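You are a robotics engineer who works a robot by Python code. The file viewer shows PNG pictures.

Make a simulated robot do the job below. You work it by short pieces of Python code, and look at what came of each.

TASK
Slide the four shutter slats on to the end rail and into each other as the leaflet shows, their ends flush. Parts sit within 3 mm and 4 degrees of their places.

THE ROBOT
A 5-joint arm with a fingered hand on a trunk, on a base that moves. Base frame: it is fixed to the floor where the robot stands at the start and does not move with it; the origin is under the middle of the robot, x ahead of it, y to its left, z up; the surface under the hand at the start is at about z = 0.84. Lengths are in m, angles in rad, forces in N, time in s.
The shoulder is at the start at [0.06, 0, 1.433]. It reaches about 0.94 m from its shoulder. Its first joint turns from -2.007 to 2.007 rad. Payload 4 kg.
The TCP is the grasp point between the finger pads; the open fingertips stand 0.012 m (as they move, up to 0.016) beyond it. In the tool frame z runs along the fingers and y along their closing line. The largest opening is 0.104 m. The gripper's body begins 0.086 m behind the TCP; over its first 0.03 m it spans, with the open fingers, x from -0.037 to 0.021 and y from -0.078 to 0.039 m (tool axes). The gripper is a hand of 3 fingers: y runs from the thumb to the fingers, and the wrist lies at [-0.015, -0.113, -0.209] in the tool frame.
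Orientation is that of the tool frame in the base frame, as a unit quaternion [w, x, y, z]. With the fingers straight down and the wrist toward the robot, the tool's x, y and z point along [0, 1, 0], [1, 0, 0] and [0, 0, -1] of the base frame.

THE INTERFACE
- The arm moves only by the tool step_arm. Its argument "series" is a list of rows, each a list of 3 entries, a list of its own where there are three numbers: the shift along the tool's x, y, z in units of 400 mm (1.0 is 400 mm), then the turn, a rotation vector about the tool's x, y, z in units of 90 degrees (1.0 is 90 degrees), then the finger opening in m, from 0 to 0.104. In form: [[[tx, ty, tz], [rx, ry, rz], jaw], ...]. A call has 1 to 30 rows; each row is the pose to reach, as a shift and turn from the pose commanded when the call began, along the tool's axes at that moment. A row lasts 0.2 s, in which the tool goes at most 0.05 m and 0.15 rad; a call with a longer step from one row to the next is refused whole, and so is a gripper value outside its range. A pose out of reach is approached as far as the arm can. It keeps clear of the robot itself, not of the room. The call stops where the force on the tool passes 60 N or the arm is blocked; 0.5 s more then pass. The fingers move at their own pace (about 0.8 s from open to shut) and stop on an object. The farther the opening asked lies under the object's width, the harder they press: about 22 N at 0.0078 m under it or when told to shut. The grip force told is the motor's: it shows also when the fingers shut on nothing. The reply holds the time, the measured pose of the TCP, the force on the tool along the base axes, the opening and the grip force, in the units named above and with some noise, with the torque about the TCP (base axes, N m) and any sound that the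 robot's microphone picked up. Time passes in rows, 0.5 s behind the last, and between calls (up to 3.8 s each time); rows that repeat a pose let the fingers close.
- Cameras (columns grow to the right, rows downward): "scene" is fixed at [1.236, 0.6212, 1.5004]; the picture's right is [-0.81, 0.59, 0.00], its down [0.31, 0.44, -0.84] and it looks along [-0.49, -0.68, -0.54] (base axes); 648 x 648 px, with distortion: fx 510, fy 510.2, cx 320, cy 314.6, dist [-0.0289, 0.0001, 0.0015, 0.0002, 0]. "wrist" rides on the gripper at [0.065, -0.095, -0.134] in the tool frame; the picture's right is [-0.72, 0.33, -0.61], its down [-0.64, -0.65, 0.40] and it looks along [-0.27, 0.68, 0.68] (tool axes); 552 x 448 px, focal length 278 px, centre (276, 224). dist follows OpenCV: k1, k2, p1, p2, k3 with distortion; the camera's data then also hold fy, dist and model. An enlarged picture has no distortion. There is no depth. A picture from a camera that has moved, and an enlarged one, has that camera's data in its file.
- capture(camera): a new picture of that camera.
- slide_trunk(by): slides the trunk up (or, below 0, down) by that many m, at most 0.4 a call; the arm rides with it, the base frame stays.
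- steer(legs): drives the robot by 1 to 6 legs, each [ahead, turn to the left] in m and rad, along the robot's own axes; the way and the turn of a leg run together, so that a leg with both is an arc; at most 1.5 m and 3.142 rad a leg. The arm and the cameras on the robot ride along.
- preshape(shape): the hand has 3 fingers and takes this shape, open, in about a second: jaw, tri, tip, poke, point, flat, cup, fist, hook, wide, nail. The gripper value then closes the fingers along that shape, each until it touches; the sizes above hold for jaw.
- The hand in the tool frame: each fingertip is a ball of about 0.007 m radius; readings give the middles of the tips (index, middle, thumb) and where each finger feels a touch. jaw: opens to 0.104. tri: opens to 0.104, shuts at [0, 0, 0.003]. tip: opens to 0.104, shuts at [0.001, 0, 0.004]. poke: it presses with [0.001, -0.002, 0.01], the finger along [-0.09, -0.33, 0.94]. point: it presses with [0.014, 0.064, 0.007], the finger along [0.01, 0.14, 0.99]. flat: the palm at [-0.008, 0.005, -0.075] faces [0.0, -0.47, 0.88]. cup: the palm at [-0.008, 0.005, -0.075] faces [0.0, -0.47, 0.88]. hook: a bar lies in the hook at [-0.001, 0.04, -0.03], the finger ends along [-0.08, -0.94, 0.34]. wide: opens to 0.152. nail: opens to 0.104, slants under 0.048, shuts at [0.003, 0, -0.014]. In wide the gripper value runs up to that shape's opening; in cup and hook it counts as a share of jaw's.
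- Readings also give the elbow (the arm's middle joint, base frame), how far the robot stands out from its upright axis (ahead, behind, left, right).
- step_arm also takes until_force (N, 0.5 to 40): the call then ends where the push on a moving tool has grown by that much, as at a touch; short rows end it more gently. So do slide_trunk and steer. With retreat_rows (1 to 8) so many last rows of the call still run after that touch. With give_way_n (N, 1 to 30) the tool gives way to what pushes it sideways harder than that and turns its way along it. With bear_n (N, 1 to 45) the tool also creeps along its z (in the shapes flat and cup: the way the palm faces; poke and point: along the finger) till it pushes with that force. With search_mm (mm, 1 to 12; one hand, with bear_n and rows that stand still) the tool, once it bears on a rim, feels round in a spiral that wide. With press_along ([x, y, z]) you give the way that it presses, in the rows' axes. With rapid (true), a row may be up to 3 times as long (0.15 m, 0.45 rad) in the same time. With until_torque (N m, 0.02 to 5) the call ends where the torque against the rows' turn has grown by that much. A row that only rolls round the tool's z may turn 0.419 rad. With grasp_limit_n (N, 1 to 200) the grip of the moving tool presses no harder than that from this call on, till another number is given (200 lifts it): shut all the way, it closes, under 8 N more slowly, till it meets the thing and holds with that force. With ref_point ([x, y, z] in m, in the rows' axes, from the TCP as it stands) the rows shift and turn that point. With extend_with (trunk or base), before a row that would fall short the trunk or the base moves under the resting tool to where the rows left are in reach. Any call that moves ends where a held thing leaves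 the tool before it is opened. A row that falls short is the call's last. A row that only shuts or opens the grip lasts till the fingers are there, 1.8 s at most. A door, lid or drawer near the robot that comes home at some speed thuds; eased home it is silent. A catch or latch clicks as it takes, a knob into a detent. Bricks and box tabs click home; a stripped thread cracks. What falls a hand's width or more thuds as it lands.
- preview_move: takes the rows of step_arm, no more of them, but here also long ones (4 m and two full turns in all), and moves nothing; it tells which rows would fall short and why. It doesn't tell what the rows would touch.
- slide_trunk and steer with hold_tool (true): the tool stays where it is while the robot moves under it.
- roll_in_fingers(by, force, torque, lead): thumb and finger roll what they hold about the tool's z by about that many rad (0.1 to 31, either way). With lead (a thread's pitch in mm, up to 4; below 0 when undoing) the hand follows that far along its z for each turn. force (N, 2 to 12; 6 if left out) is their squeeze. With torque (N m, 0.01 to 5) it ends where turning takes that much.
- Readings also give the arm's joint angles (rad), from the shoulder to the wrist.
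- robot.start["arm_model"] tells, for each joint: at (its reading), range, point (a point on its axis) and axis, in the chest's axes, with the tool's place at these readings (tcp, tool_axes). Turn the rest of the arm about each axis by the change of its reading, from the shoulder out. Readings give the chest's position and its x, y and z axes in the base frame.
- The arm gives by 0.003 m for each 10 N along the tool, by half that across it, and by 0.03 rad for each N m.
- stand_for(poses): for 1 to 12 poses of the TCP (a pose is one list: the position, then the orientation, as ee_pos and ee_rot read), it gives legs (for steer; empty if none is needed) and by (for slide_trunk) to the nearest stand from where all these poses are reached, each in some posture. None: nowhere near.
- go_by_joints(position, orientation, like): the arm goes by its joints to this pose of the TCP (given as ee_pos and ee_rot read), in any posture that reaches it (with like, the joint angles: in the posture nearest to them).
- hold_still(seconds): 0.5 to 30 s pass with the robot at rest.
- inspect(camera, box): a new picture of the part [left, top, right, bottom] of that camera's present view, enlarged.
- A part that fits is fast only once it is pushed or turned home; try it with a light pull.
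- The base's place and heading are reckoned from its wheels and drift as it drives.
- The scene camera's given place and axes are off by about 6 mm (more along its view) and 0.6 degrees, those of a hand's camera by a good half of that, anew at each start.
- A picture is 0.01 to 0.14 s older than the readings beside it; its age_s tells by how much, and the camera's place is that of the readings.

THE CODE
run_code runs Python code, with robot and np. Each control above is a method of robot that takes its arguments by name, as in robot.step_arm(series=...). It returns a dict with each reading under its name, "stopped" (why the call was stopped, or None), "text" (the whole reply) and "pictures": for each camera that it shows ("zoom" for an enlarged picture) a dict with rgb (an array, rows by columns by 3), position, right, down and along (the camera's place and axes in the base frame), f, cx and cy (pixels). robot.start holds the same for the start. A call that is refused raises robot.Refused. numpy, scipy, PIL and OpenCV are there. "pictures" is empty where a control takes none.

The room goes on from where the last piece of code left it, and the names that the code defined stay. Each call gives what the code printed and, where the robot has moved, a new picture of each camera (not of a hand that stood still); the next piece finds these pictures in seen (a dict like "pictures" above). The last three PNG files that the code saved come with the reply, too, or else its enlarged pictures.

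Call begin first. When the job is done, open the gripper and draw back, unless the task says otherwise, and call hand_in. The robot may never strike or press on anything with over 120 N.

Request:
begin()

```text
The code runs in /workdir/runs/start0.
time_s: 0.0
ee_pos: [0.3432, 0.0245, 0.965]
ee_rot: [0.16, 0.685, 0.685, 0.188]
force: [0.6, 0.5, 0.3]
wrist_torque: [0.02, 0.0, 0.01]
finger_gap: 0.1036
grasp_force: 0.1
shape: jaw
fingertips: [[0.0066, 0.0577, 0.0028], [-0.0117, 0.059, 0.0029], [0.0006, -0.0594, 0.0024]]
joint angles: [-0.026, 1.684, 0.0, 2.283, 0.0, -1.957, 0.042]
elbow: [0.3946, 0.009, 1.3537]
trunk travel left (down, up): [-0.946, 0.044]
robot x, y, heading: [0.001, -0.0018, 0.002]
stands out: [0.447, 0.289, 0.326, 0.326]
chest position: [-0.0192, 0.0004, 1.4353]
chest axes: [[0.9999, 0.0, 0.013], [0.0, 1.0, -0.0002], [-0.013, 0.0002, 0.9999]]
at 0 s; pictures: scene, wrist
```

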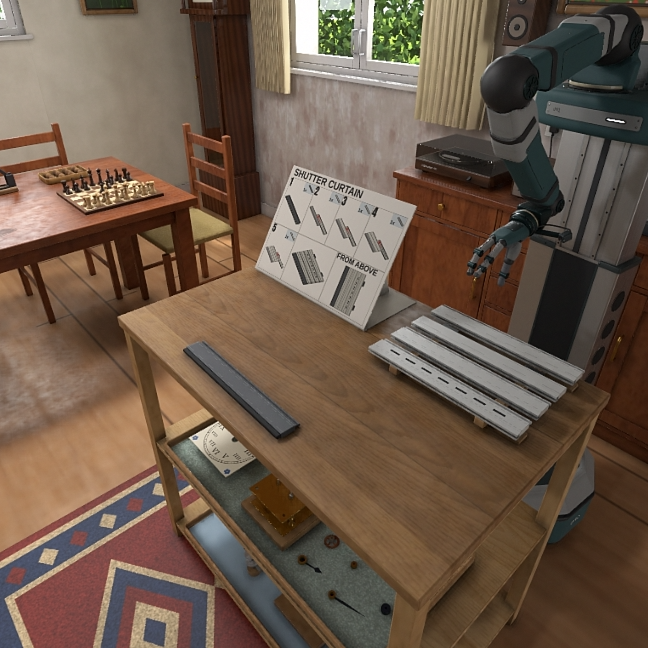

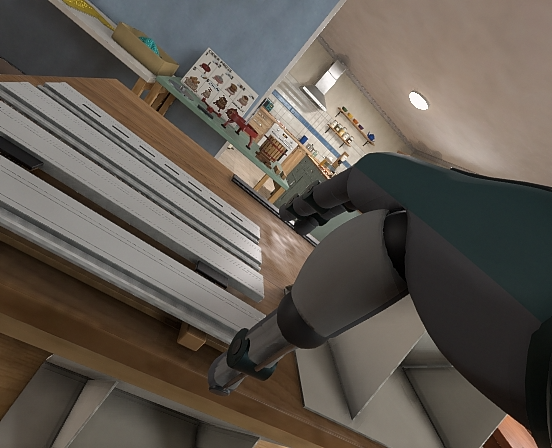

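```python
from PIL import Image
import json
print(robot.start.keys())
print(robot.start['arm_model'])
def save(p,name):
    Image.fromarray(p['rgb']).save(name)
r=robot.inspect(camera='scene',box=[250,160,430,340]); save(r['pictures']['zoom'],'a.png')
print({k:v for k,v in r['pictures']['zoom'].items() if k!='rgb'}, r['pictures']['zoom']['rgb'].shape)
r=robot.inspect(camera='scene',box=[360,270,600,460]); save(r['pictures']['zoom'],'b.png')
r=robot.inspect(camera='scene',box=[170,320,310,460]); save(r['pictures']['zoom'],'c.png')
```

```text
dict_keys(['stopped', 'text', 'time_s', 'ee_pos', 'ee_rot', 'force', 'wrist_torque', 'finger_gap', 'grasp_force', 'shape', 'fingertips', 'joint angles', 'elbow', 'trunk travel left (down, up)', 'robot x, y, heading', 'stands out', 'chest position', 'chest axes', 'pictures', 'arm_model'])
{'at': [-0.02548, 1.68424, 0.0, 2.28289, 0.0, -1.95582, 0.04206], 'range': [[-1.95477, 1.95477], [-0.31416, 2.70526], [0.0, 0.0], [0.03491, 2.56563], [0.0, 0.0], [-2.00713, 2.00713], [-3.00197, 3.00197]], 'point': [[0.0773, -0.0002, -0.1033], [0.0786, -0.0002, -0.0033], [0.1796, 0.0024, -0.0162], [0.4104, 0.0083, -0.0832], [0.3511, 0.0068, -0.1869], [0.1718, 0.0023, -0.3481], [0.2347, 0.0039, -0.3787]], 'axis': [[-0.013, 0.0002, -0.9999], [-0.0254, 0.9997, 0.0005], [0.0, 0.0, 0.0], [-0.0254, 0.9997, 0.0005], [0.0, 0.0, 0.0], [-0.0254, 0.9997, 0.0005], [0.8986, 0.0231, -0.4381]], 'slides': [False, False, False, False, False, False, False], 'tcp': [0.3677, 0.0239, -0.4823], 'tool_axes': [[-0.007, 0.9992, 0.0383], [0.8911, -0.0112, 0.4536], [0.4537, 0.0373, -0.8904]]}
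{'position': array([1.236 , 0.6212, 1.5004]), 'right': array([-0.8108,  0.5853,  0.    ]), 'down': array([ 0.3148,  0.4361, -0.8431]), 'along': array([-0.4934, -0.6836, -0.5378]), 'f': 1827.7, 'cx': 252.0, 'cy': 556.9, 'age_s': 0.075} (648, 648, 3)
at 0 s; pictures: a.png, b.png, c.png
```

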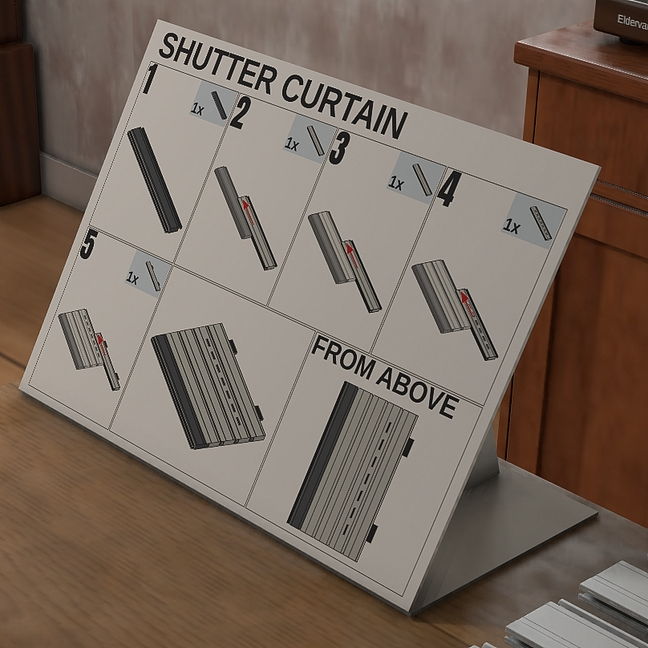

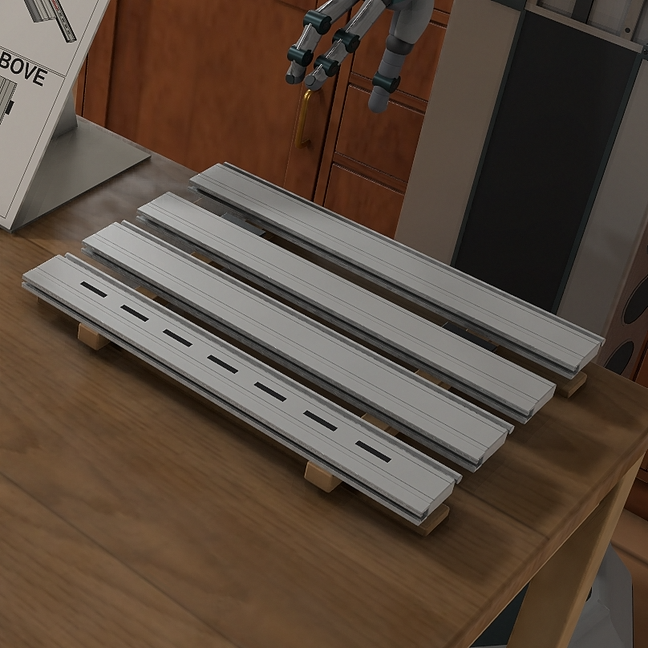

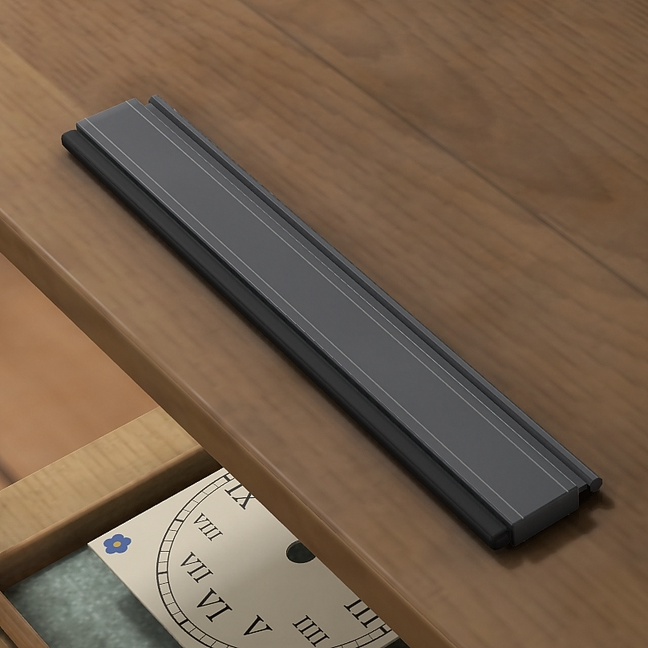

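```python
r=robot.inspect(camera='scene',box=[280,175,350,245]); save(r['pictures']['zoom'],'a.png')
r=robot.inspect(camera='scene',box=[335,195,410,270]); save(r['pictures']['zoom'],'b.png')
r=robot.inspect(camera='scene',box=[260,220,335,295]); save(r['pictures']['zoom'],'c.png')
```

```text
at 0 s; pictures: a.png, b.png, c.png
```

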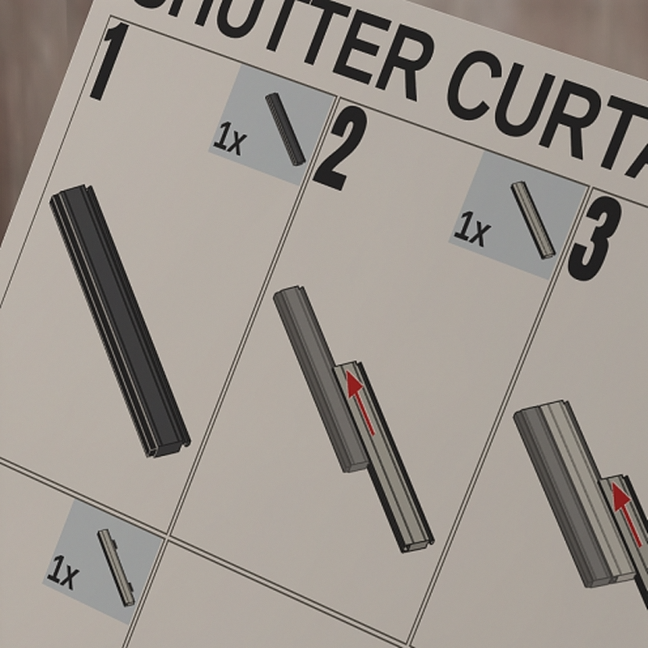

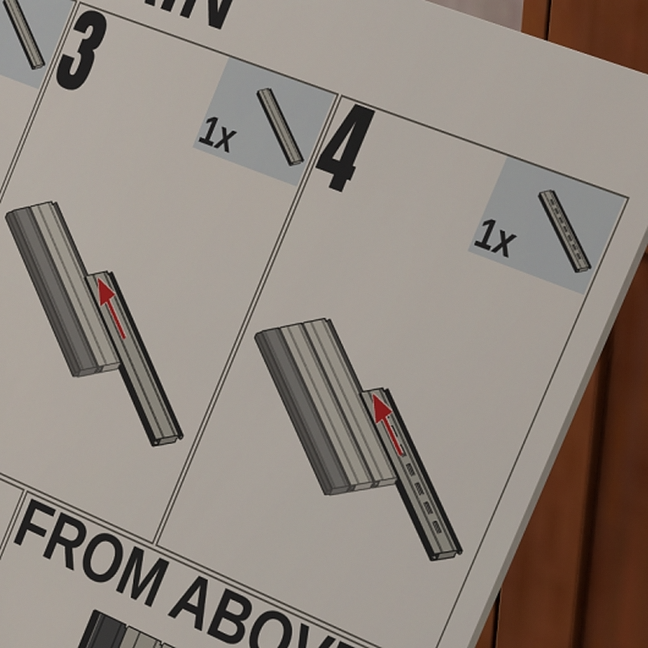

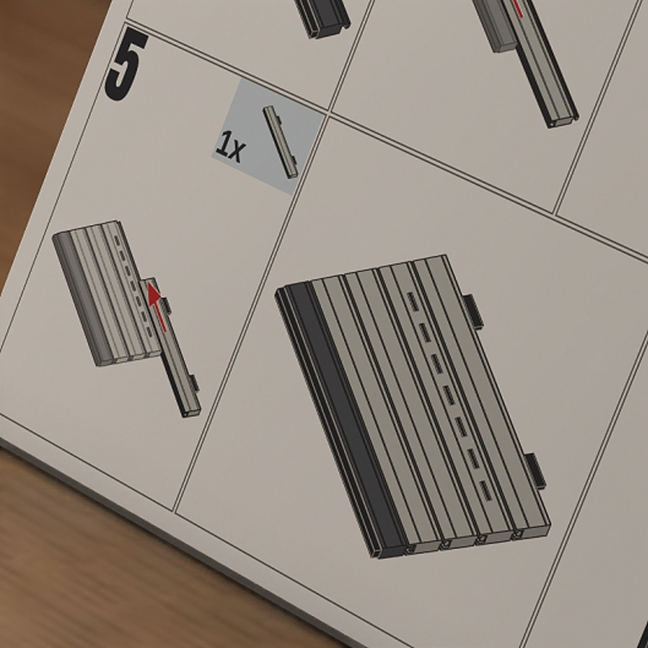

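```python
r=robot.inspect(camera='scene',box=[315,245,395,325]); save(r['pictures']['zoom'],'a.png')
r=robot.inspect(camera='scene',box=[490,350,595,455]); save(r['pictures']['zoom'],'b.png')
r=robot.inspect(camera='scene',box=[360,290,465,395]); save(r['pictures']['zoom'],'c.png')
```

```text
at 0 s; pictures: a.png, b.png, c.png
```

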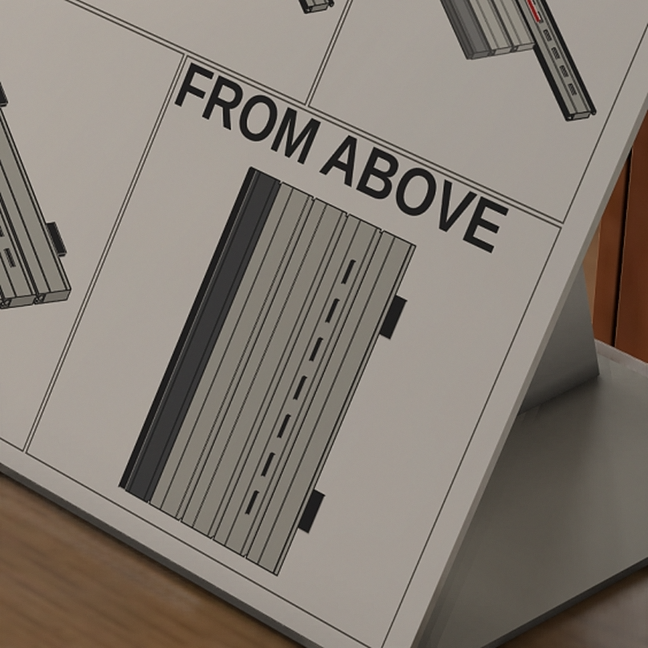

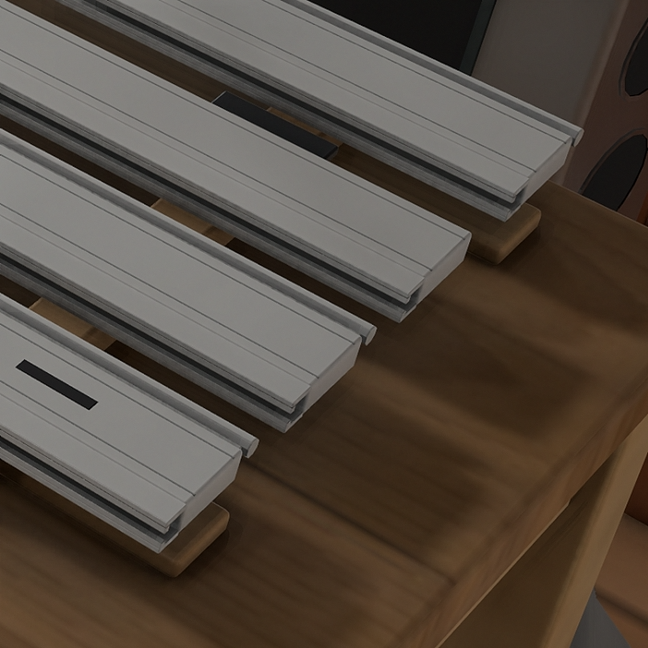

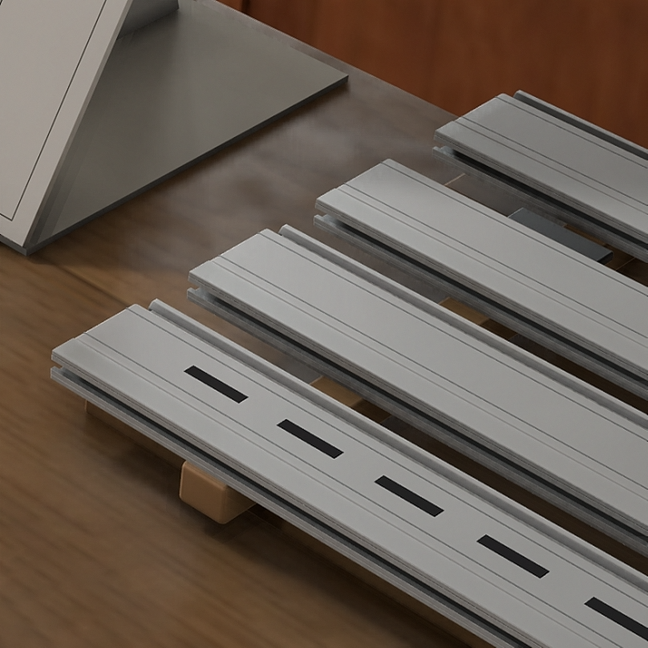

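```python
import cv2
from scipy.spatial.transform import Rotation as Rot
np.set_printoptions(precision=4,suppress=True,linewidth=160)
S0=robot.start['pictures']['scene']
print({k:v for k,v in S0.items() if k!='rgb'})
print({k:v for k,v in robot.start['pictures']['wrist'].items() if k!='rgb'})
def ray(p,u,v):
    if 'dist' in p and p['dist'] is not None:
        K=np.array([[p['f'],0,p['cx']],[0,p.get('fy',p['f']),p['cy']],[0,0,1.]])
        x,y=cv2.undistortPoints(np.array([[[u,v]]],float),K,np.array(p['dist'],float))[0,0]
    else:
        x=(u-p['cx'])/p['f']; y=(v-p['cy'])/p['f']
    d=np.array(p['right'])*x+np.array(p['down'])*y+np.array(p['along'])
    return np.array(p['position']),d/np.linalg.norm(d)
def onz(p,u,v,z):
    o,d=ray(p,u,v); return o+d*(z-o[2])/d[2]
for n,(u,v) in dict(tl=(118,317),tfront=(417,605),tr=(610,394)).items(): print(n,onz(S0,u,v,0.84))
zc=robot.inspect(camera='scene',box=[170,320,310,460])['pictures']['zoom']
for n,(u,v) in dict(a=(76,123),b=(135,99),c=(579,488),d=(513,526),bead0=(153,98),bead1=(597,483)).items(): print('rail',n,onz(zc,u,v,0.854))
print(onz(zc,514,546,0.84),onz(zc,579,508,0.84))
zb=robot.inspect(camera='scene',box=[360,270,600,460])['pictures']['zoom']
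print(zb['rgb'].shape)
for n,(u,v) in dict(s1a=(23,275),s1b=(60,255),s1c=(455,483),s1d=(421,514),s2a=(82,241),s2d=(476,462),s3a=(137,209),s3d=(527,414),s4a=(189,180),s4d=(572,370),s4c=(602,343)).items(): print(n,onz(zb,u,v,0.87))
za=robot.inspect(camera='scene',box=[250,160,430,340])['pictures']['zoom']
for n,(u,v) in dict(l1=(20,390),l2=(412,615),l3=(598,515)).items(): print(n,onz(za,u,v,0.84))
```

```text
{'position': array([1.236 , 0.6212, 1.5004]), 'right': array([-0.8108,  0.5853,  0.    ]), 'down': array([ 0.3148,  0.4361, -0.8431]), 'along': array([-0.4934, -0.6836, -0.5378]), 'f': 510.0, 'cx': 320.0, 'cy': 314.6, 'fy': 510.2, 'dist': array([-0.0289,  0.0001,  0.0015,  0.0002,  0.    ]), 'model': 'radial', 'age_s': 0.075}
{'position': array([0.1934, 0.0864, 1.0392]), 'right': array([-0.0004, -0.7457,  0.6663]), 'down': array([-0.3763, -0.6172, -0.691 ]), 'along': array([ 0.9265, -0.251 , -0.2804]), 'f': 278.3, 'cx': 276.0, 'cy': 224.0, 'age_s': 0.088}
tl [ 1.0296 -0.494   0.84  ]
tfront [0.9332 0.4136 0.84  ]
tr [0.3393 0.3458 0.84  ]
rail a [ 0.951  -0.2655  0.854 ]
rail b [ 0.9206 -0.2673  0.854 ]
rail c [0.891  0.0684 0.854 ]
rail d [0.9219 0.0704 0.854 ]
rail bead0 [ 0.9133 -0.263   0.854 ]
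rail bead1 [0.884  0.0702 0.854 ]
[0.9203 0.0674 0.84  ] [0.8894 0.0653 0.84  ]
(648, 648, 3)
s1a [ 0.6487 -0.0187  0.87  ]
s1b [ 0.6071 -0.0221  0.87  ]
s1c [0.5706 0.3169 0.87  ]
s1d [0.6113 0.3208 0.87  ]
s2a [ 0.5794 -0.0263  0.87  ]
s2d [0.5428 0.3133 0.87  ]
s3a [ 0.5097 -0.0343  0.87  ]
s3d [0.4738 0.3059 0.87  ]
s4a [ 0.4406 -0.041   0.87  ]
s4d [0.4059 0.2978 0.87  ]
s4c [0.36   0.2935 0.87  ]
l1 [ 0.6352 -0.522   0.84  ]
l2 [ 0.5876 -0.1022  0.84  ]
l3 [ 0.4028 -0.1211  0.84  ]
at 0 s; pictures: 011_zoom.png, 012_zoom.png, 013_zoom.png
```

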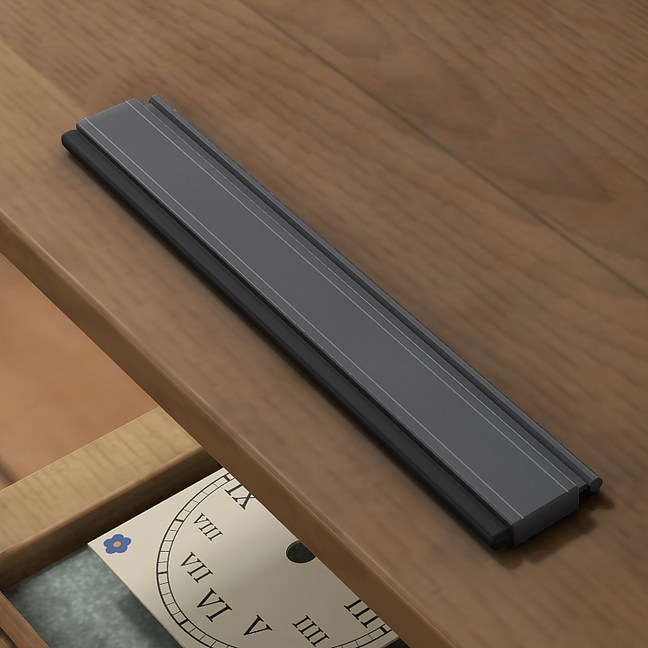

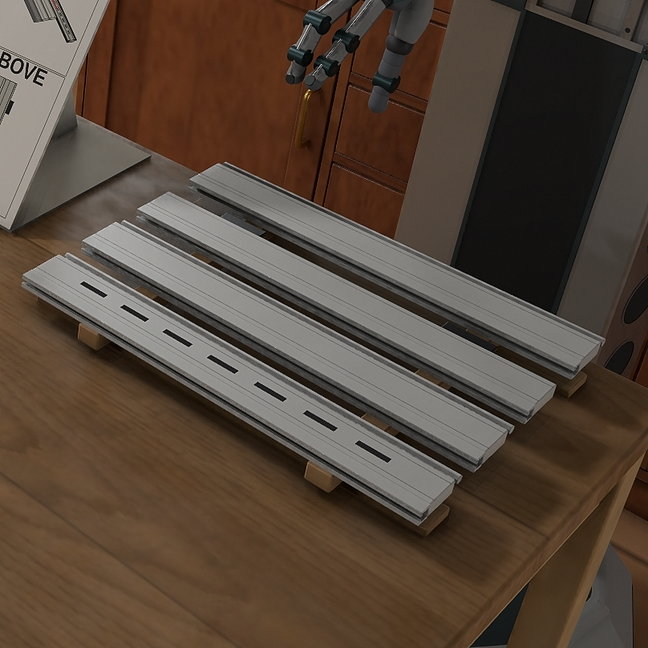

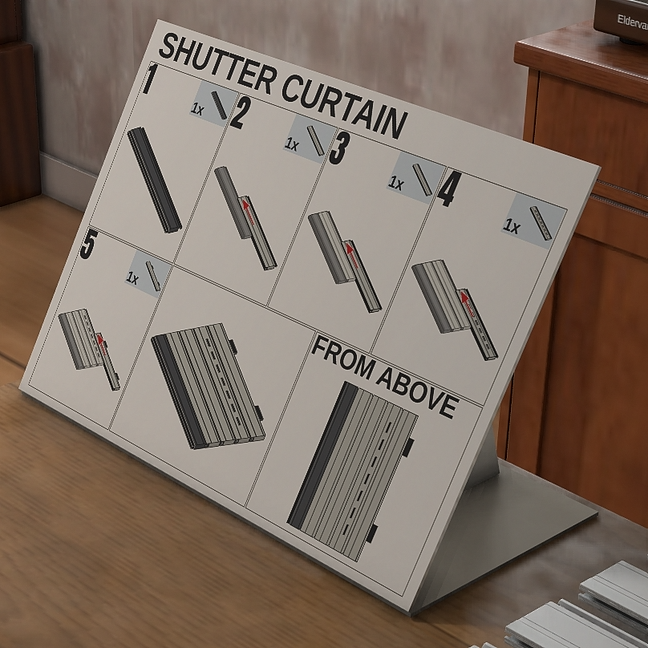

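```python
r=robot.inspect(camera='scene',box=[265,408,310,453]); save(r['pictures']['zoom'],'a.png'); print(r['pictures']['zoom']['f'])
r=robot.inspect(camera='scene',box=[500,405,545,450]); save(r['pictures']['zoom'],'b.png')
def proj(p,P):
    P=np.atleast_2d(P)-np.array(p['position'])
    x=P@np.array(p['right']); y=P@np.array(p['down']); z=P@np.array(p['along'])
    x=x/z;y=y/z
    if p.get('dist') is not None:
        k1,k2,p1,p2,k3=p['dist']; r2=x*x+y*y; s=1+k1*r2+k2*r2**2+k3*r2**3
        x,y=x*s+2*p1*x*y+p2*(r2+2*x*x), y*s+p1*(r2+2*y*y)+2*p2*x*y
    return np.stack([p['cx']+p['f']*x,p['cy']+p.get('fy',p['f'])*y],1)
def ortho(p,x0,x1,y0,y1,z,res):
    xs=np.arange(x1,x0,-res); ys=np.arange(y1,y0,-res)
    X,Y=np.meshgrid(xs,ys,indexing='ij')
    uv=proj(p,np.stack([X.ravel(),Y.ravel(),np.full(X.size,z)],1)).astype(np.float32)
    return cv2.remap(p['rgb'],uv[:,0].reshape(X.shape),uv[:,1].reshape(X.shape),cv2.INTER_CUBIC)
Image.fromarray(ortho(S0,0.2,1.1,-0.65,0.5,0.84,0.00125)).save('c.png')
print(robot.preview_move(series=[[[0.25,0,0],[0,0,0],0.1]])['text'])
print(robot.preview_move(series=[[[0.02,0,0],[0,0,0],0.1]])['text'])
```

```text
7314.2
would fall short: row 1 (row 1: joint 4 at its end (1 is at the shoulder); short by 0.099 m and 0.0 rad; no clear posture reaches the last pose from here; with extend_with the robot looks for a place from which the rows are in reach)
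fingertips at the last pose, as now bent (base frame): [[0.396, 0.129, 0.992], [0.397, 0.112, 0.991], [0.293, 0.124, 0.937]]
would fall short: row 1 (row 1: joint 4 at its end (1 is at the shoulder); short by 0.006 m and 0.0 rad; no clear posture reaches the last pose from here; it does with the base -0.2 m ahead and 0.0 to the left; it does with the tool turned by [0.0, 0.262, 0.017] rad about the base axes; with extend_with the robot looks for a place from which the rows are in reach)
fingertips at the last pose, as now bent (base frame): [[0.397, 0.037, 0.989], [0.398, 0.02, 0.988], [0.293, 0.033, 0.934]]
at 0 s; pictures: scene, wrist, a.png, b.png, c.png
```

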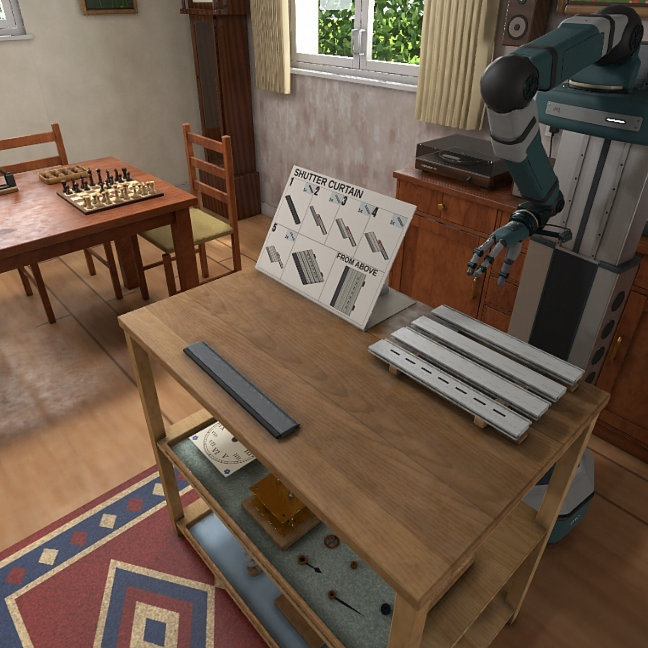

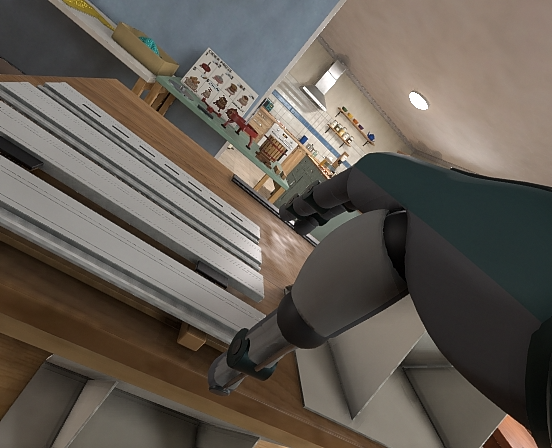

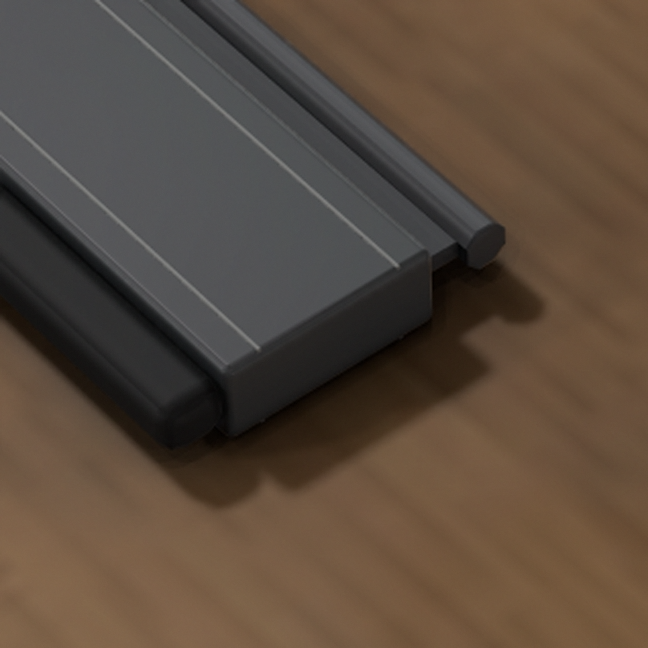

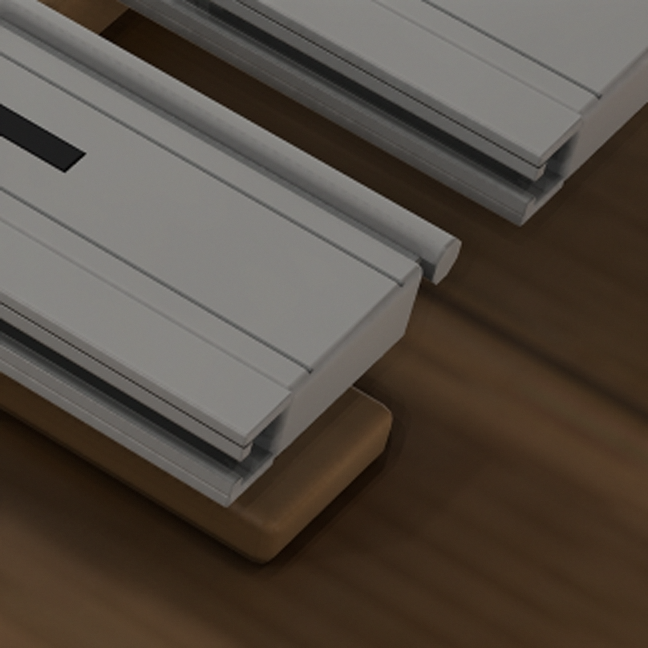

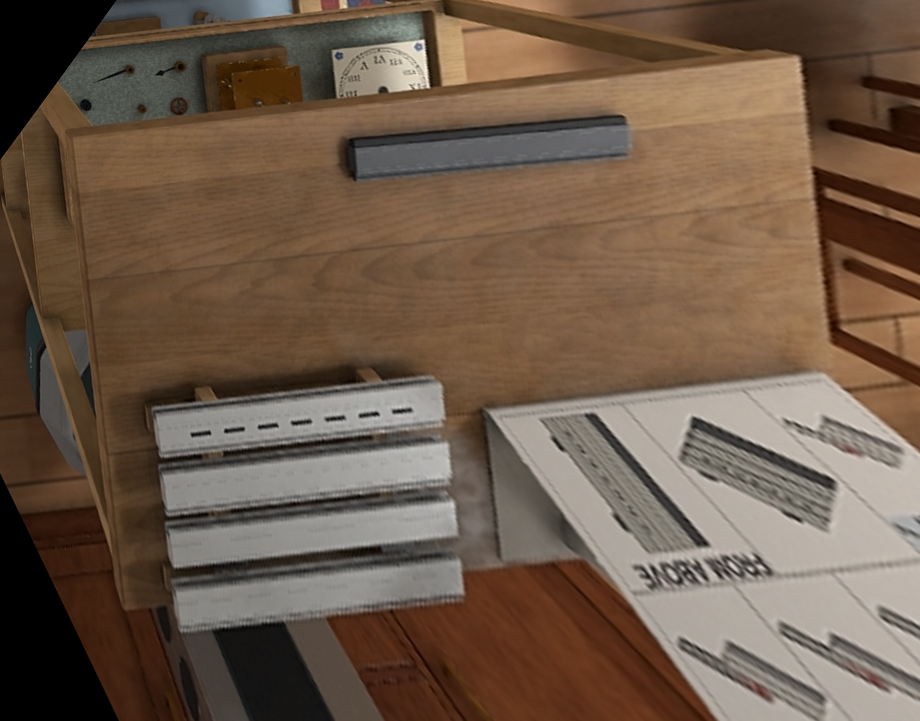

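```python
from scipy.optimize import brentq, least_squares
AM=robot.start['arm_model']
JA=np.array(AM['axis']);JP=np.array(AM['point']);Q0=np.array(AM['at']);TCP0=np.array(AM['tcp']);R0=np.array(AM['tool_axes']).T
def q2R(q): return Rot.from_quat([q[1],q[2],q[3],q[0]]).as_matrix()
def R2q(R):
    x,y,z,w=Rot.from_matrix(R).as_quat(); return [w,x,y,z]
def fk(q,st):
    p=TCP0.copy();R=R0.copy()
    for i in [6,5,3,1,0]:
        a=JA[i]/np.linalg.norm(JA[i]); M=Rot.from_rotvec(a*(q[i]-Q0[i])).as_matrix()
        p=JP[i]+M@(p-JP[i]); R=M@R
    A=np.array(st['chest axes']).T
    return np.array(st['chest position'])+A@p, A@R
st=robot.start
p,R=fk(st['joint angles'],st); print(p,st['ee_pos']); print(Rot.from_matrix(R.T@q2R(st['ee_rot'])).as_rotvec())
W_T=R0.T@(JP[5]-TCP0); A_T=R0.T@JA[6]; print('w_t',W_T,'a_t',A_T, 'rollpoint',R0.T@(JP[6]-TCP0))
def J1(st): return np.array(st['chest position'])+np.array(st['chest axes']).T@JP[0]
print(J1(st), np.array(st['chest axes']).T@JA[0])
print(np.linalg.norm(JP[3]-JP[1]),np.linalg.norm(JP[5]-JP[3]))
print(st['ee_pos'],st['ee_rot'],st['chest position'],st['joint angles'])
RD=np.array([[0,1,0],[1,0,0],[0,0,-1.]]).T
def Rz(a): return Rot.from_rotvec([0,0,a]).as_matrix()
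def Rx(a): return Rot.from_rotvec([a,0,0]).as_matrix()
def Ry(a): return Rot.from_rotvec([0,a,0]).as_matrix()
def con(p,R,j):
    w=p+R@W_T-j; a=R@A_T
    return (w[0]*a[1]-w[1]*a[0])/np.hypot(w[0],w[1])
def ori(p,st,yaw=None,pitch=0.,tilt=0.):
    j=J1(st); p=np.array(p)
    y0=np.arctan2(p[1]-j[1],p[0]-j[0])
    if yaw is None:
        yaw=brentq(lambda y:con(p,Rz(y)@RD@Rx(pitch)@Ry(tilt),j),y0-0.9,y0+0.9)
    else:
        tilt=brentq(lambda t:con(p,Rz(yaw)@RD@Rx(pitch)@Ry(t),j),-1.1,1.1)
    return Rz(yaw)@RD@Rx(pitch)@Ry(tilt),yaw,tilt
for P in [(0.4,0.128,0.87),(0.54,0.14,0.87),(0.86,0.245,0.85)]:
    print(P,np.degrees(ori(P,st)[1:]),np.degrees(ori(P,st,yaw=0.1)[1:]))
print(con(np.array(st['ee_pos']),q2R(st['ee_rot']),J1(st)))
print(robot.stand_for(poses=[[0.86,0.245,0.85]+R2q(Rz(0.087)@RD)])['text'])
```

```text
[0.3549 0.0244 0.9581] [0.3432, 0.0245, 0.965]
[-0.0121  0.0011 -0.0013]
w_t [-0.0151 -0.1135 -0.2092] a_t [0.     0.6018 0.7986] rollpoint [-0.0151 -0.0713 -0.1533]
[0.0594 0.0002 1.333 ] [-0.  0. -1.]
0.34139053882613674 0.3565641176562779
[0.3432, 0.0245, 0.965] [0.16, 0.685, 0.685, 0.188] [-0.0192, 0.0004, 1.4353] [-0.026, 1.684, 0.0, 2.283, 0.0, -1.957, 0.042]
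(0.4, 0.128, 0.87) [18.1967  0.    ] [5.7296 8.5699]
(0.54, 0.14, 0.87) [14.4959  0.    ] [5.7296 6.1422]
(0.86, 0.245, 0.85) [15.9716  0.    ] [5.7296 7.4417]
-0.0003997901458215714
legs: None
by: None
at 0 s; pictures: scene, wrist
```

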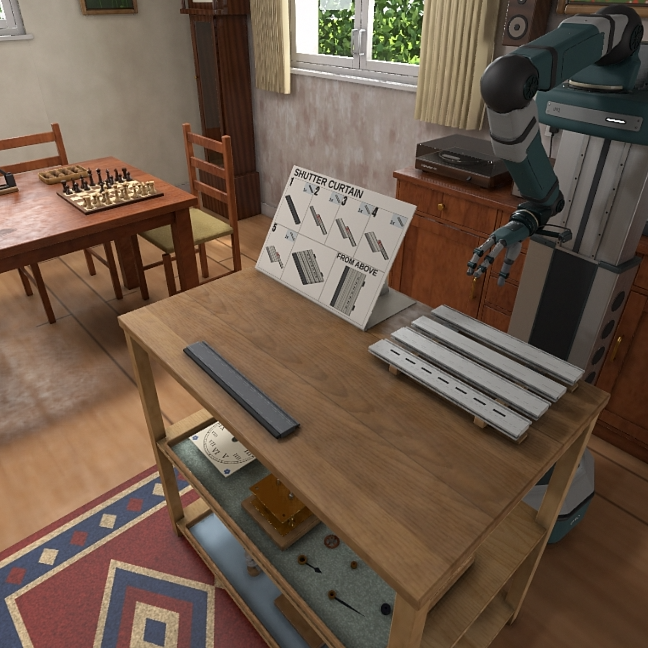

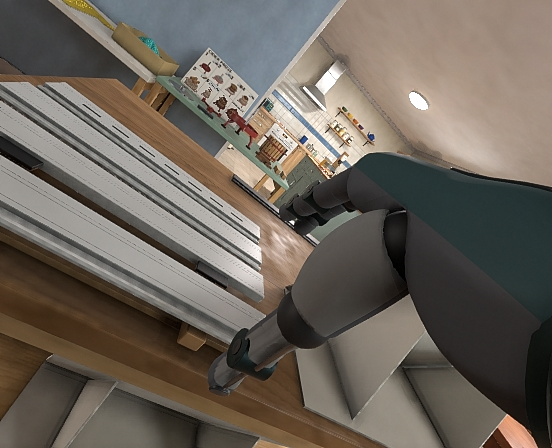

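```python
r=robot.inspect(camera='scene',box=[440,400,648,608]); save(r['pictures']['zoom'],'a.png')
for n,(u,v) in dict(sb=(640,470),sb2=(600,445),leg=(510,622)).items(): print(n,onz(S0,u,v,0.0))
r=robot.inspect(camera='scene',box=[448,0,648,300]); save(r['pictures']['zoom'],'b.png')
```

```text
sb [-0.4799  0.2877  0.    ]
sb2 [-0.4768  0.1307  0.    ]
leg [0.3695 0.3402 0.    ]
at 0 s; pictures: a.png, b.png
```

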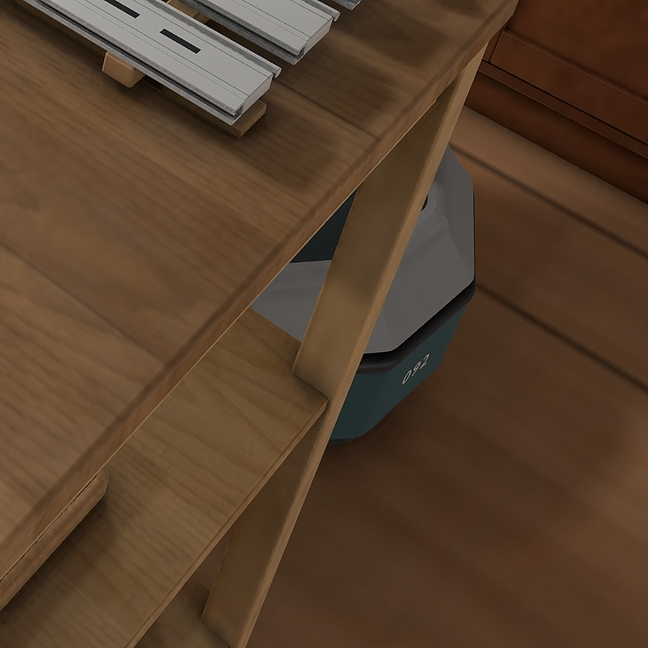

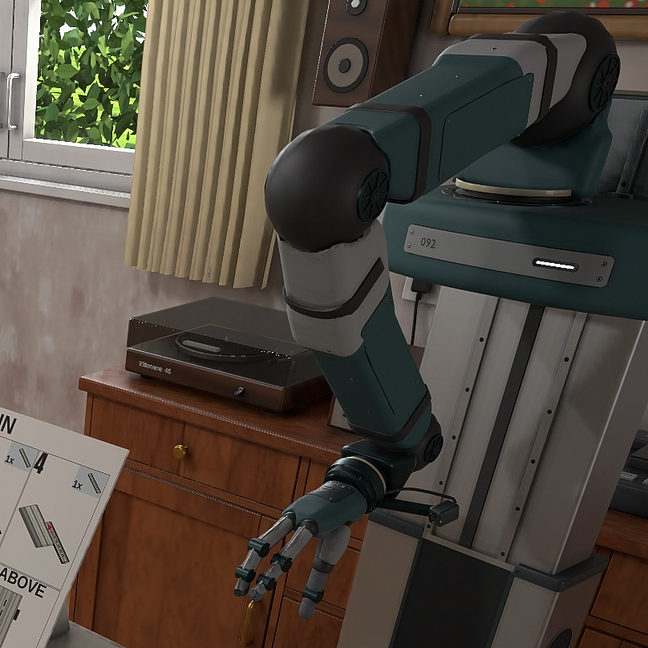

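```python
z=robot.inspect(camera='scene',box=[440,400,648,608])['pictures']['zoom']
def ony(p,u,v,y):
    o,d=ray(p,u,v); return o+d*(y-o[1])/d[1]
for u,v in [(475,290),(390,362),(355,440)]: print(ony(z,u,v,0.326))
class G: pass
g=G(); g.st=robot.start; g.jaw=0.104
g.p=np.array(robot.start['ee_pos']); g.R=q2R(robot.start['ee_rot'])
def meas(st=None):
    st=st or g.st
    return np.array(st['ee_pos']),q2R(st['ee_rot'])
def ypt(R):
    # yaw,pitch,tilt  with R=Rz(yaw)@RD@Rx(pitch)@Ry(tilt)
    M=RD.T@R
    a=Rot.from_matrix(M).as_euler('ZXY')
    return np.array([-a[0],a[1],a[2]])
def show(r=None):
    r=r or g.st
    p,R=meas(r)
    print('t',r['time_s'],'p',p,'ypt',np.degrees(ypt(R)).round(2),'F',r['force'],'T',r['wrist_torque'],'gap',r['finger_gap'],'gf',r['grasp_force'],'stop',r['stopped'])
def rows_for(poses,jaws):
    rows=[]
    for (p,R),j in zip(poses,jaws):
        t=g.R.T@(p-g.p)/0.4; rv=Rot.from_matrix(g.R.T@R).as_rotvec()/(np.pi/2)
        rows.append([[float(x) for x in t],[float(x) for x in rv],float(j)])
    return rows
def plan(p1,pitch=0.,tilt=0.,yaw=None,step=0.03,rstep=0.1,n=None):
    p1=np.array(p1,float); a0=ypt(g.R)
    R1,y1,t1=ori(p1,g.st,yaw,pitch,tilt)
    ang=np.linalg.norm(Rot.from_matrix(g.R.T@R1).as_rotvec())
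    if n is None: n=int(max(1,np.ceil(np.linalg.norm(p1-g.p)/step),np.ceil(ang/rstep)))
    out=[]
    for i in range(1,n+1):
        s=i/n; p=g.p+(p1-g.p)*s
        out.append((p,ori(p,g.st,None,a0[1]+(pitch-a0[1])*s,a0[2]+(t1-a0[2])*s)[0]))
    return out
def run(poses,jaw=None,quiet=False,**kw):
    if jaw is not None: g.jaw=jaw
    for k in range(0,len(poses),30):
        ch=poses[k:k+30]
        r=robot.step_arm(series=rows_for(ch,[g.jaw]*len(ch)),**kw); g.st=r
        if r['stopped'] or 'short' in r['text']:
            print(r['text']); g.p,g.R=meas(r); break
        g.p,g.R=ch[-1]
    if not quiet: show()
    return r
print(np.degrees(ypt(g.R)))
ps=plan([0.45,0.03,1.02])
print(robot.preview_move(series=rows_for(ps,[0.104]*len(ps)))['text'])
```

```text
[0.0824 0.326  0.3274]
[0.2231 0.326  0.3379]
[0.2289 0.326  0.2312]
[ -0.6356 -28.4929   2.5031]
every row is in reach
fingertips at the last pose, as now bent (base frame): [[0.509, 0.037, 1.015], [0.511, 0.02, 1.014], [0.392, 0.027, 1.016]]
at 0 s; pictures: scene, wrist, 023_zoom.png
```

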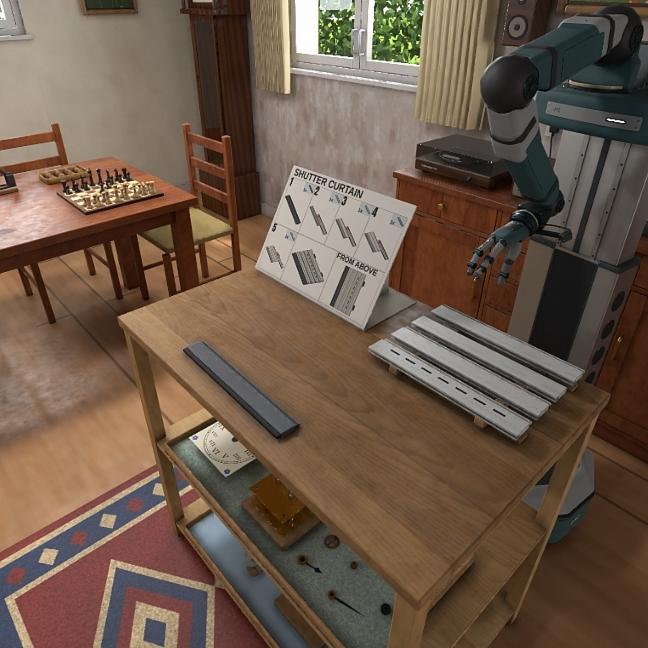

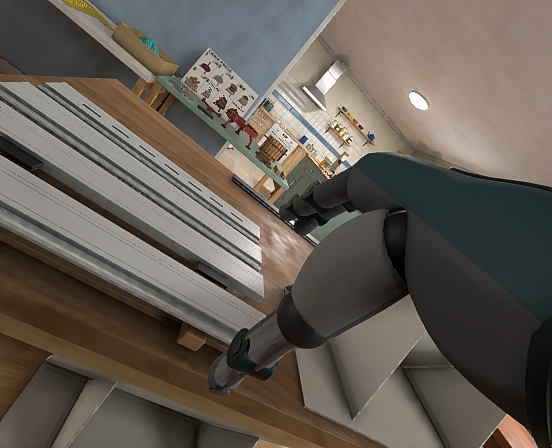

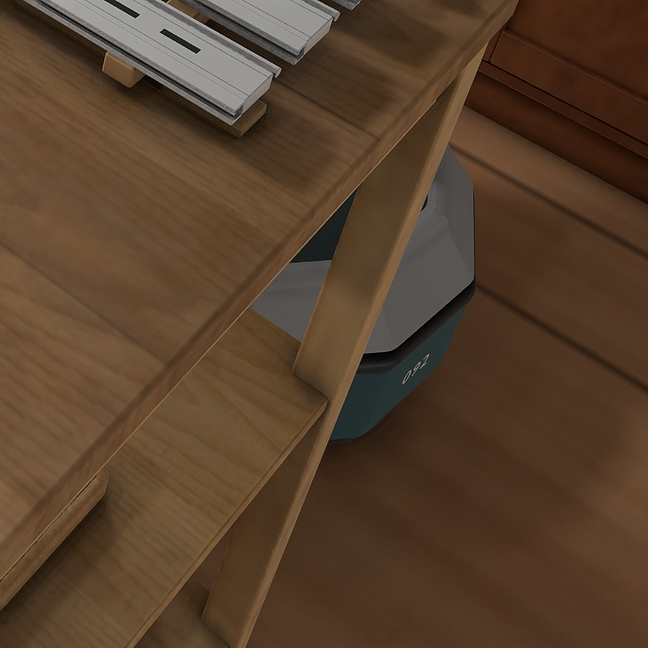

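```python
r=run(ps); print(r['text']); print(g.p, np.degrees(ypt(g.R)))
```

```text
t 2.3 p [0.4502 0.0289 1.018 ] ypt [ 2.11  0.17 -0.16] F [0.2, 0.2, -0.7] T [0.02, -0.02, -0.01] gap 0.1035 gf 0.2 stop None
time_s: 2.3
ee_pos: [0.4502, 0.0289, 1.018]
ee_rot: [0.0, 0.694, 0.72, -0.002]
force: [0.2, 0.2, -0.7]
wrist_torque: [0.02, -0.02, -0.01]
finger_gap: 0.1035
grasp_force: 0.2
shape: jaw
fingertips: [[0.0066, 0.0577, 0.0028], [-0.0117, 0.059, 0.0029], [0.0006, -0.0594, 0.0024]]
joint angles: [-0.035, 1.028, 0.0, 2.264, 0.0, -0.782, -0.003]
elbow: [0.3737, 0.0124, 1.5779]
joints allow a turn about the tool's z of: [0.0, 0.0]
trunk travel left (down, up): [-0.946, 0.044]
robot x, y, heading: [0.001, -0.0018, 0.002]
stands out: [0.527, 0.289, 0.326, 0.326]
chest position: [-0.0191, 0.0004, 1.4353]
chest axes: [[0.9999, 0.0, 0.0129], [0.0, 1.0, -0.0001], [-0.0129, 0.0001, 0.9999]]
[0.45 0.03 1.02] [2.1603 0.     0.    ]
at 2 s; pictures: scene, wrist
```

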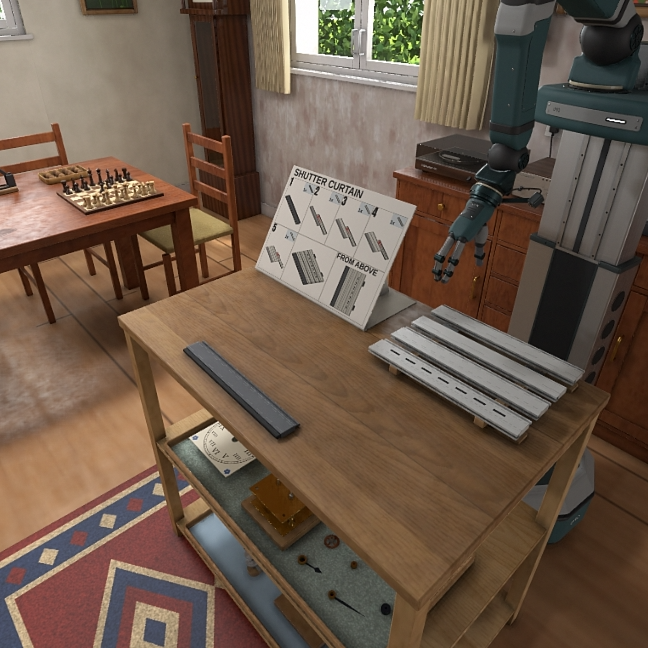

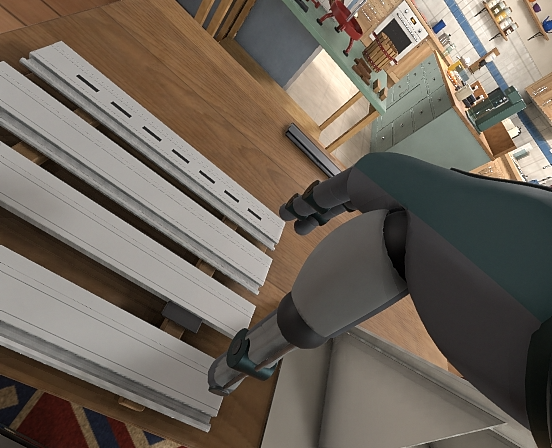

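```python
r=robot.steer(legs=[[0,np.pi/2],[0.076,0],[0,-np.pi/2+0.10]]); g.st=r; print(r['text']); g.p,g.R=meas(r)
```

```text
time_s: 11.3
ee_pos: [0.4497, 0.1496, 1.0176]
ee_rot: [-0.001, 0.66, 0.751, 0.001]
force: [0.6, -0.4, 0.3]
wrist_torque: [0.02, -0.01, 0.01]
finger_gap: 0.1035
grasp_force: 0.2
shape: jaw
fingertips: [[0.0066, 0.0577, 0.0028], [-0.0117, 0.059, 0.0029], [0.0006, -0.0594, 0.0024]]
joint angles: [-0.035, 1.026, 0.0, 2.265, 0.0, -0.784, 0.003]
elbow: [0.3698, 0.1249, 1.5783]
trunk travel left (down, up): [-0.946, 0.044]
robot x, y, heading: [0.0022, 0.0771, 0.097]
stands out: [0.527, 0.289, 0.326, 0.326]
chest position: [-0.0151, 0.0764, 1.435]
chest axes: [[0.9953, 0.0958, 0.0128], [-0.0958, 0.9954, -0.0001], [-0.0128, -0.0011, 0.9999]]
at 11 s; pictures: scene, wrist
```

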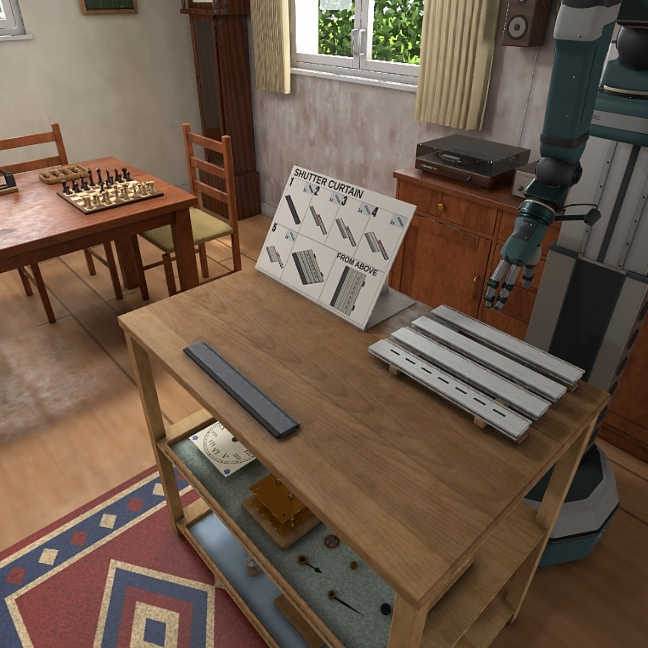

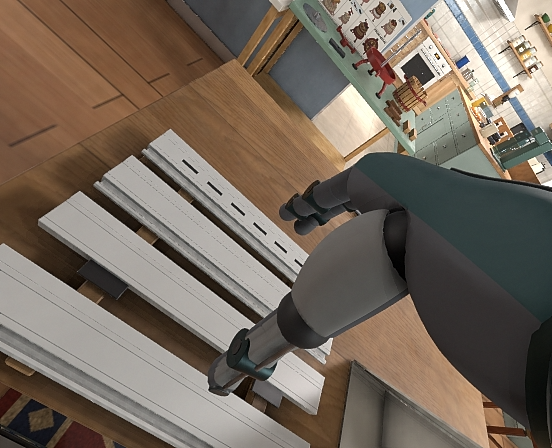

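```python
z=robot.inspect(camera='scene',box=[480,420,648,648])['pictures']['zoom']; save(z,'a.png'); print(z['rgb'].shape)
im=z['rgb'].copy()
# draw circle r=0.3 at z=0.16 and table edge footprint
c=np.array(g.st['robot x, y, heading'])
for zz,rad,col in [(0.16,0.3,(255,0,0)),(0.0,0.3,(255,255,0))]:
    th=np.linspace(0,2*np.pi,100); P=np.stack([c[0]+rad*np.cos(th),c[1]+rad*np.sin(th),0*th+zz],1)
    cv2.polylines(im,[proj(z,P).astype(np.int32)],True,col,1)
for zz in [0,0.16]:
    cv2.polylines(im,[proj(z,np.array([[0.339,0.346,zz],[0.436,-0.56,zz]])).astype(np.int32)],False,(0,255,0),1)
Image.fromarray(im).save('b.png')
```

```text
(648, 648, 3)
at 11 s; pictures: a.png, b.png
```

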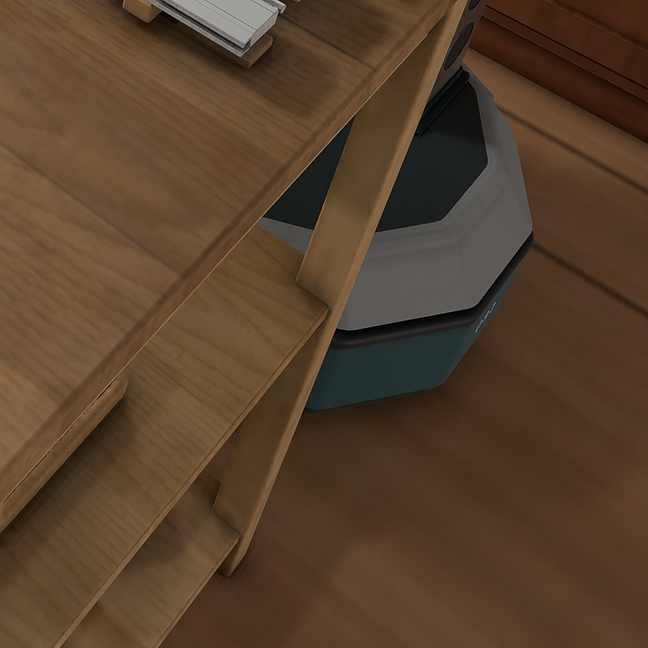

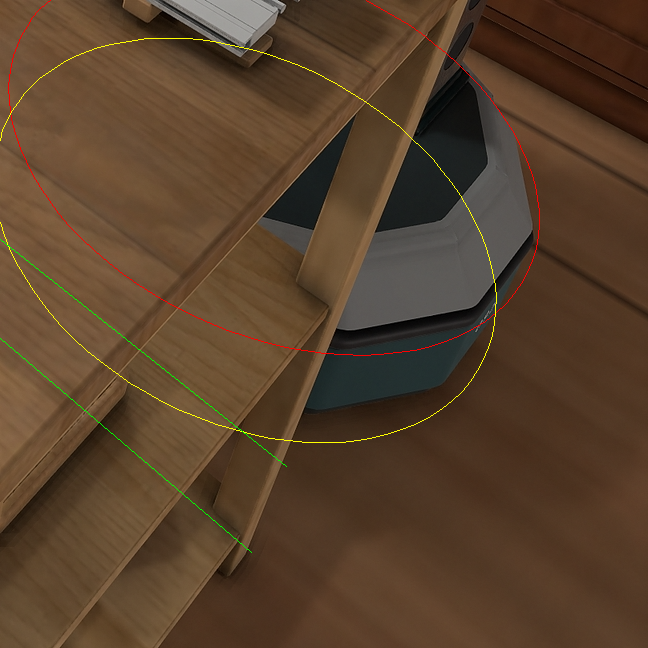

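```python
def sync(r):
    g.st=r; g.p,g.R=meas(r)
r=robot.steer(legs=[[0.05,0]]); sync(r); print(r['text'])
r=run(plan([0.62,0.17,1.13]))
r=robot.slide_trunk(by=-0.18); sync(r); print(r['text']); print(J1(r))
```

```text
time_s: 12.9
ee_pos: [0.4989, 0.1549, 1.0183]
ee_rot: [-0.001, 0.66, 0.751, 0.001]
force: [-0.7, 0.4, -0.3]
wrist_torque: [0.01, 0.01, 0.02]
finger_gap: 0.1035
grasp_force: 0.0
shape: jaw
fingertips: [[0.0066, 0.0577, 0.0028], [-0.0117, 0.059, 0.0029], [0.0006, -0.0594, 0.0024]]
joint angles: [-0.035, 1.026, 0.0, 2.265, 0.0, -0.782, 0.003]
elbow: [0.4205, 0.1262, 1.577]
trunk travel left (down, up): [-0.946, 0.044]
robot x, y, heading: [0.0528, 0.079, 0.1]
stands out: [0.527, 0.289, 0.326, 0.326]
chest position: [0.0346, 0.0809, 1.4351]
chest axes: [[0.9953, 0.0959, 0.0129], [-0.0959, 0.9954, -0.0001], [-0.0129, -0.0011, 0.9999]]
t 14.5 p [0.6199 0.1705 1.1302] ypt [7.38 0.08 0.09] F [0.3, 0.4, -0.5] T [-0.02, 0.02, 0.0] gap 0.1035 gf 0.1 stop None
time_s: 17.2
ee_pos: [0.6202, 0.1711, 0.9519]
ee_rot: [0.0, 0.66, 0.751, 0.001]
force: [0.2, 0.2, -0.3]
wrist_torque: [0.0, 0.0, 0.01]
finger_gap: 0.1035
grasp_force: 0.0
shape: jaw
fingertips: [[0.0066, 0.0577, 0.0028], [-0.0117, 0.059, 0.0029], [0.0006, -0.0594, 0.0024]]
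joint angles: [-0.035, 0.759, 0.0, 2.039, 0.0, -0.291, 0.003]
elbow: [0.3706, 0.1195, 1.4729]
trunk travel left (down, up): [-0.766, 0.224]
robot x, y, heading: [0.0528, 0.079, 0.1]
stands out: [0.65, 0.289, 0.326, 0.326]
chest position: [0.0371, 0.0809, 1.2552]
chest axes: [[0.9953, 0.0959, 0.0128], [-0.0959, 0.9954, -0.0004], [-0.0127, -0.0008, 0.9999]]
[0.1154 0.0882 1.1529]
at 17 s; pictures: scene, wrist
```

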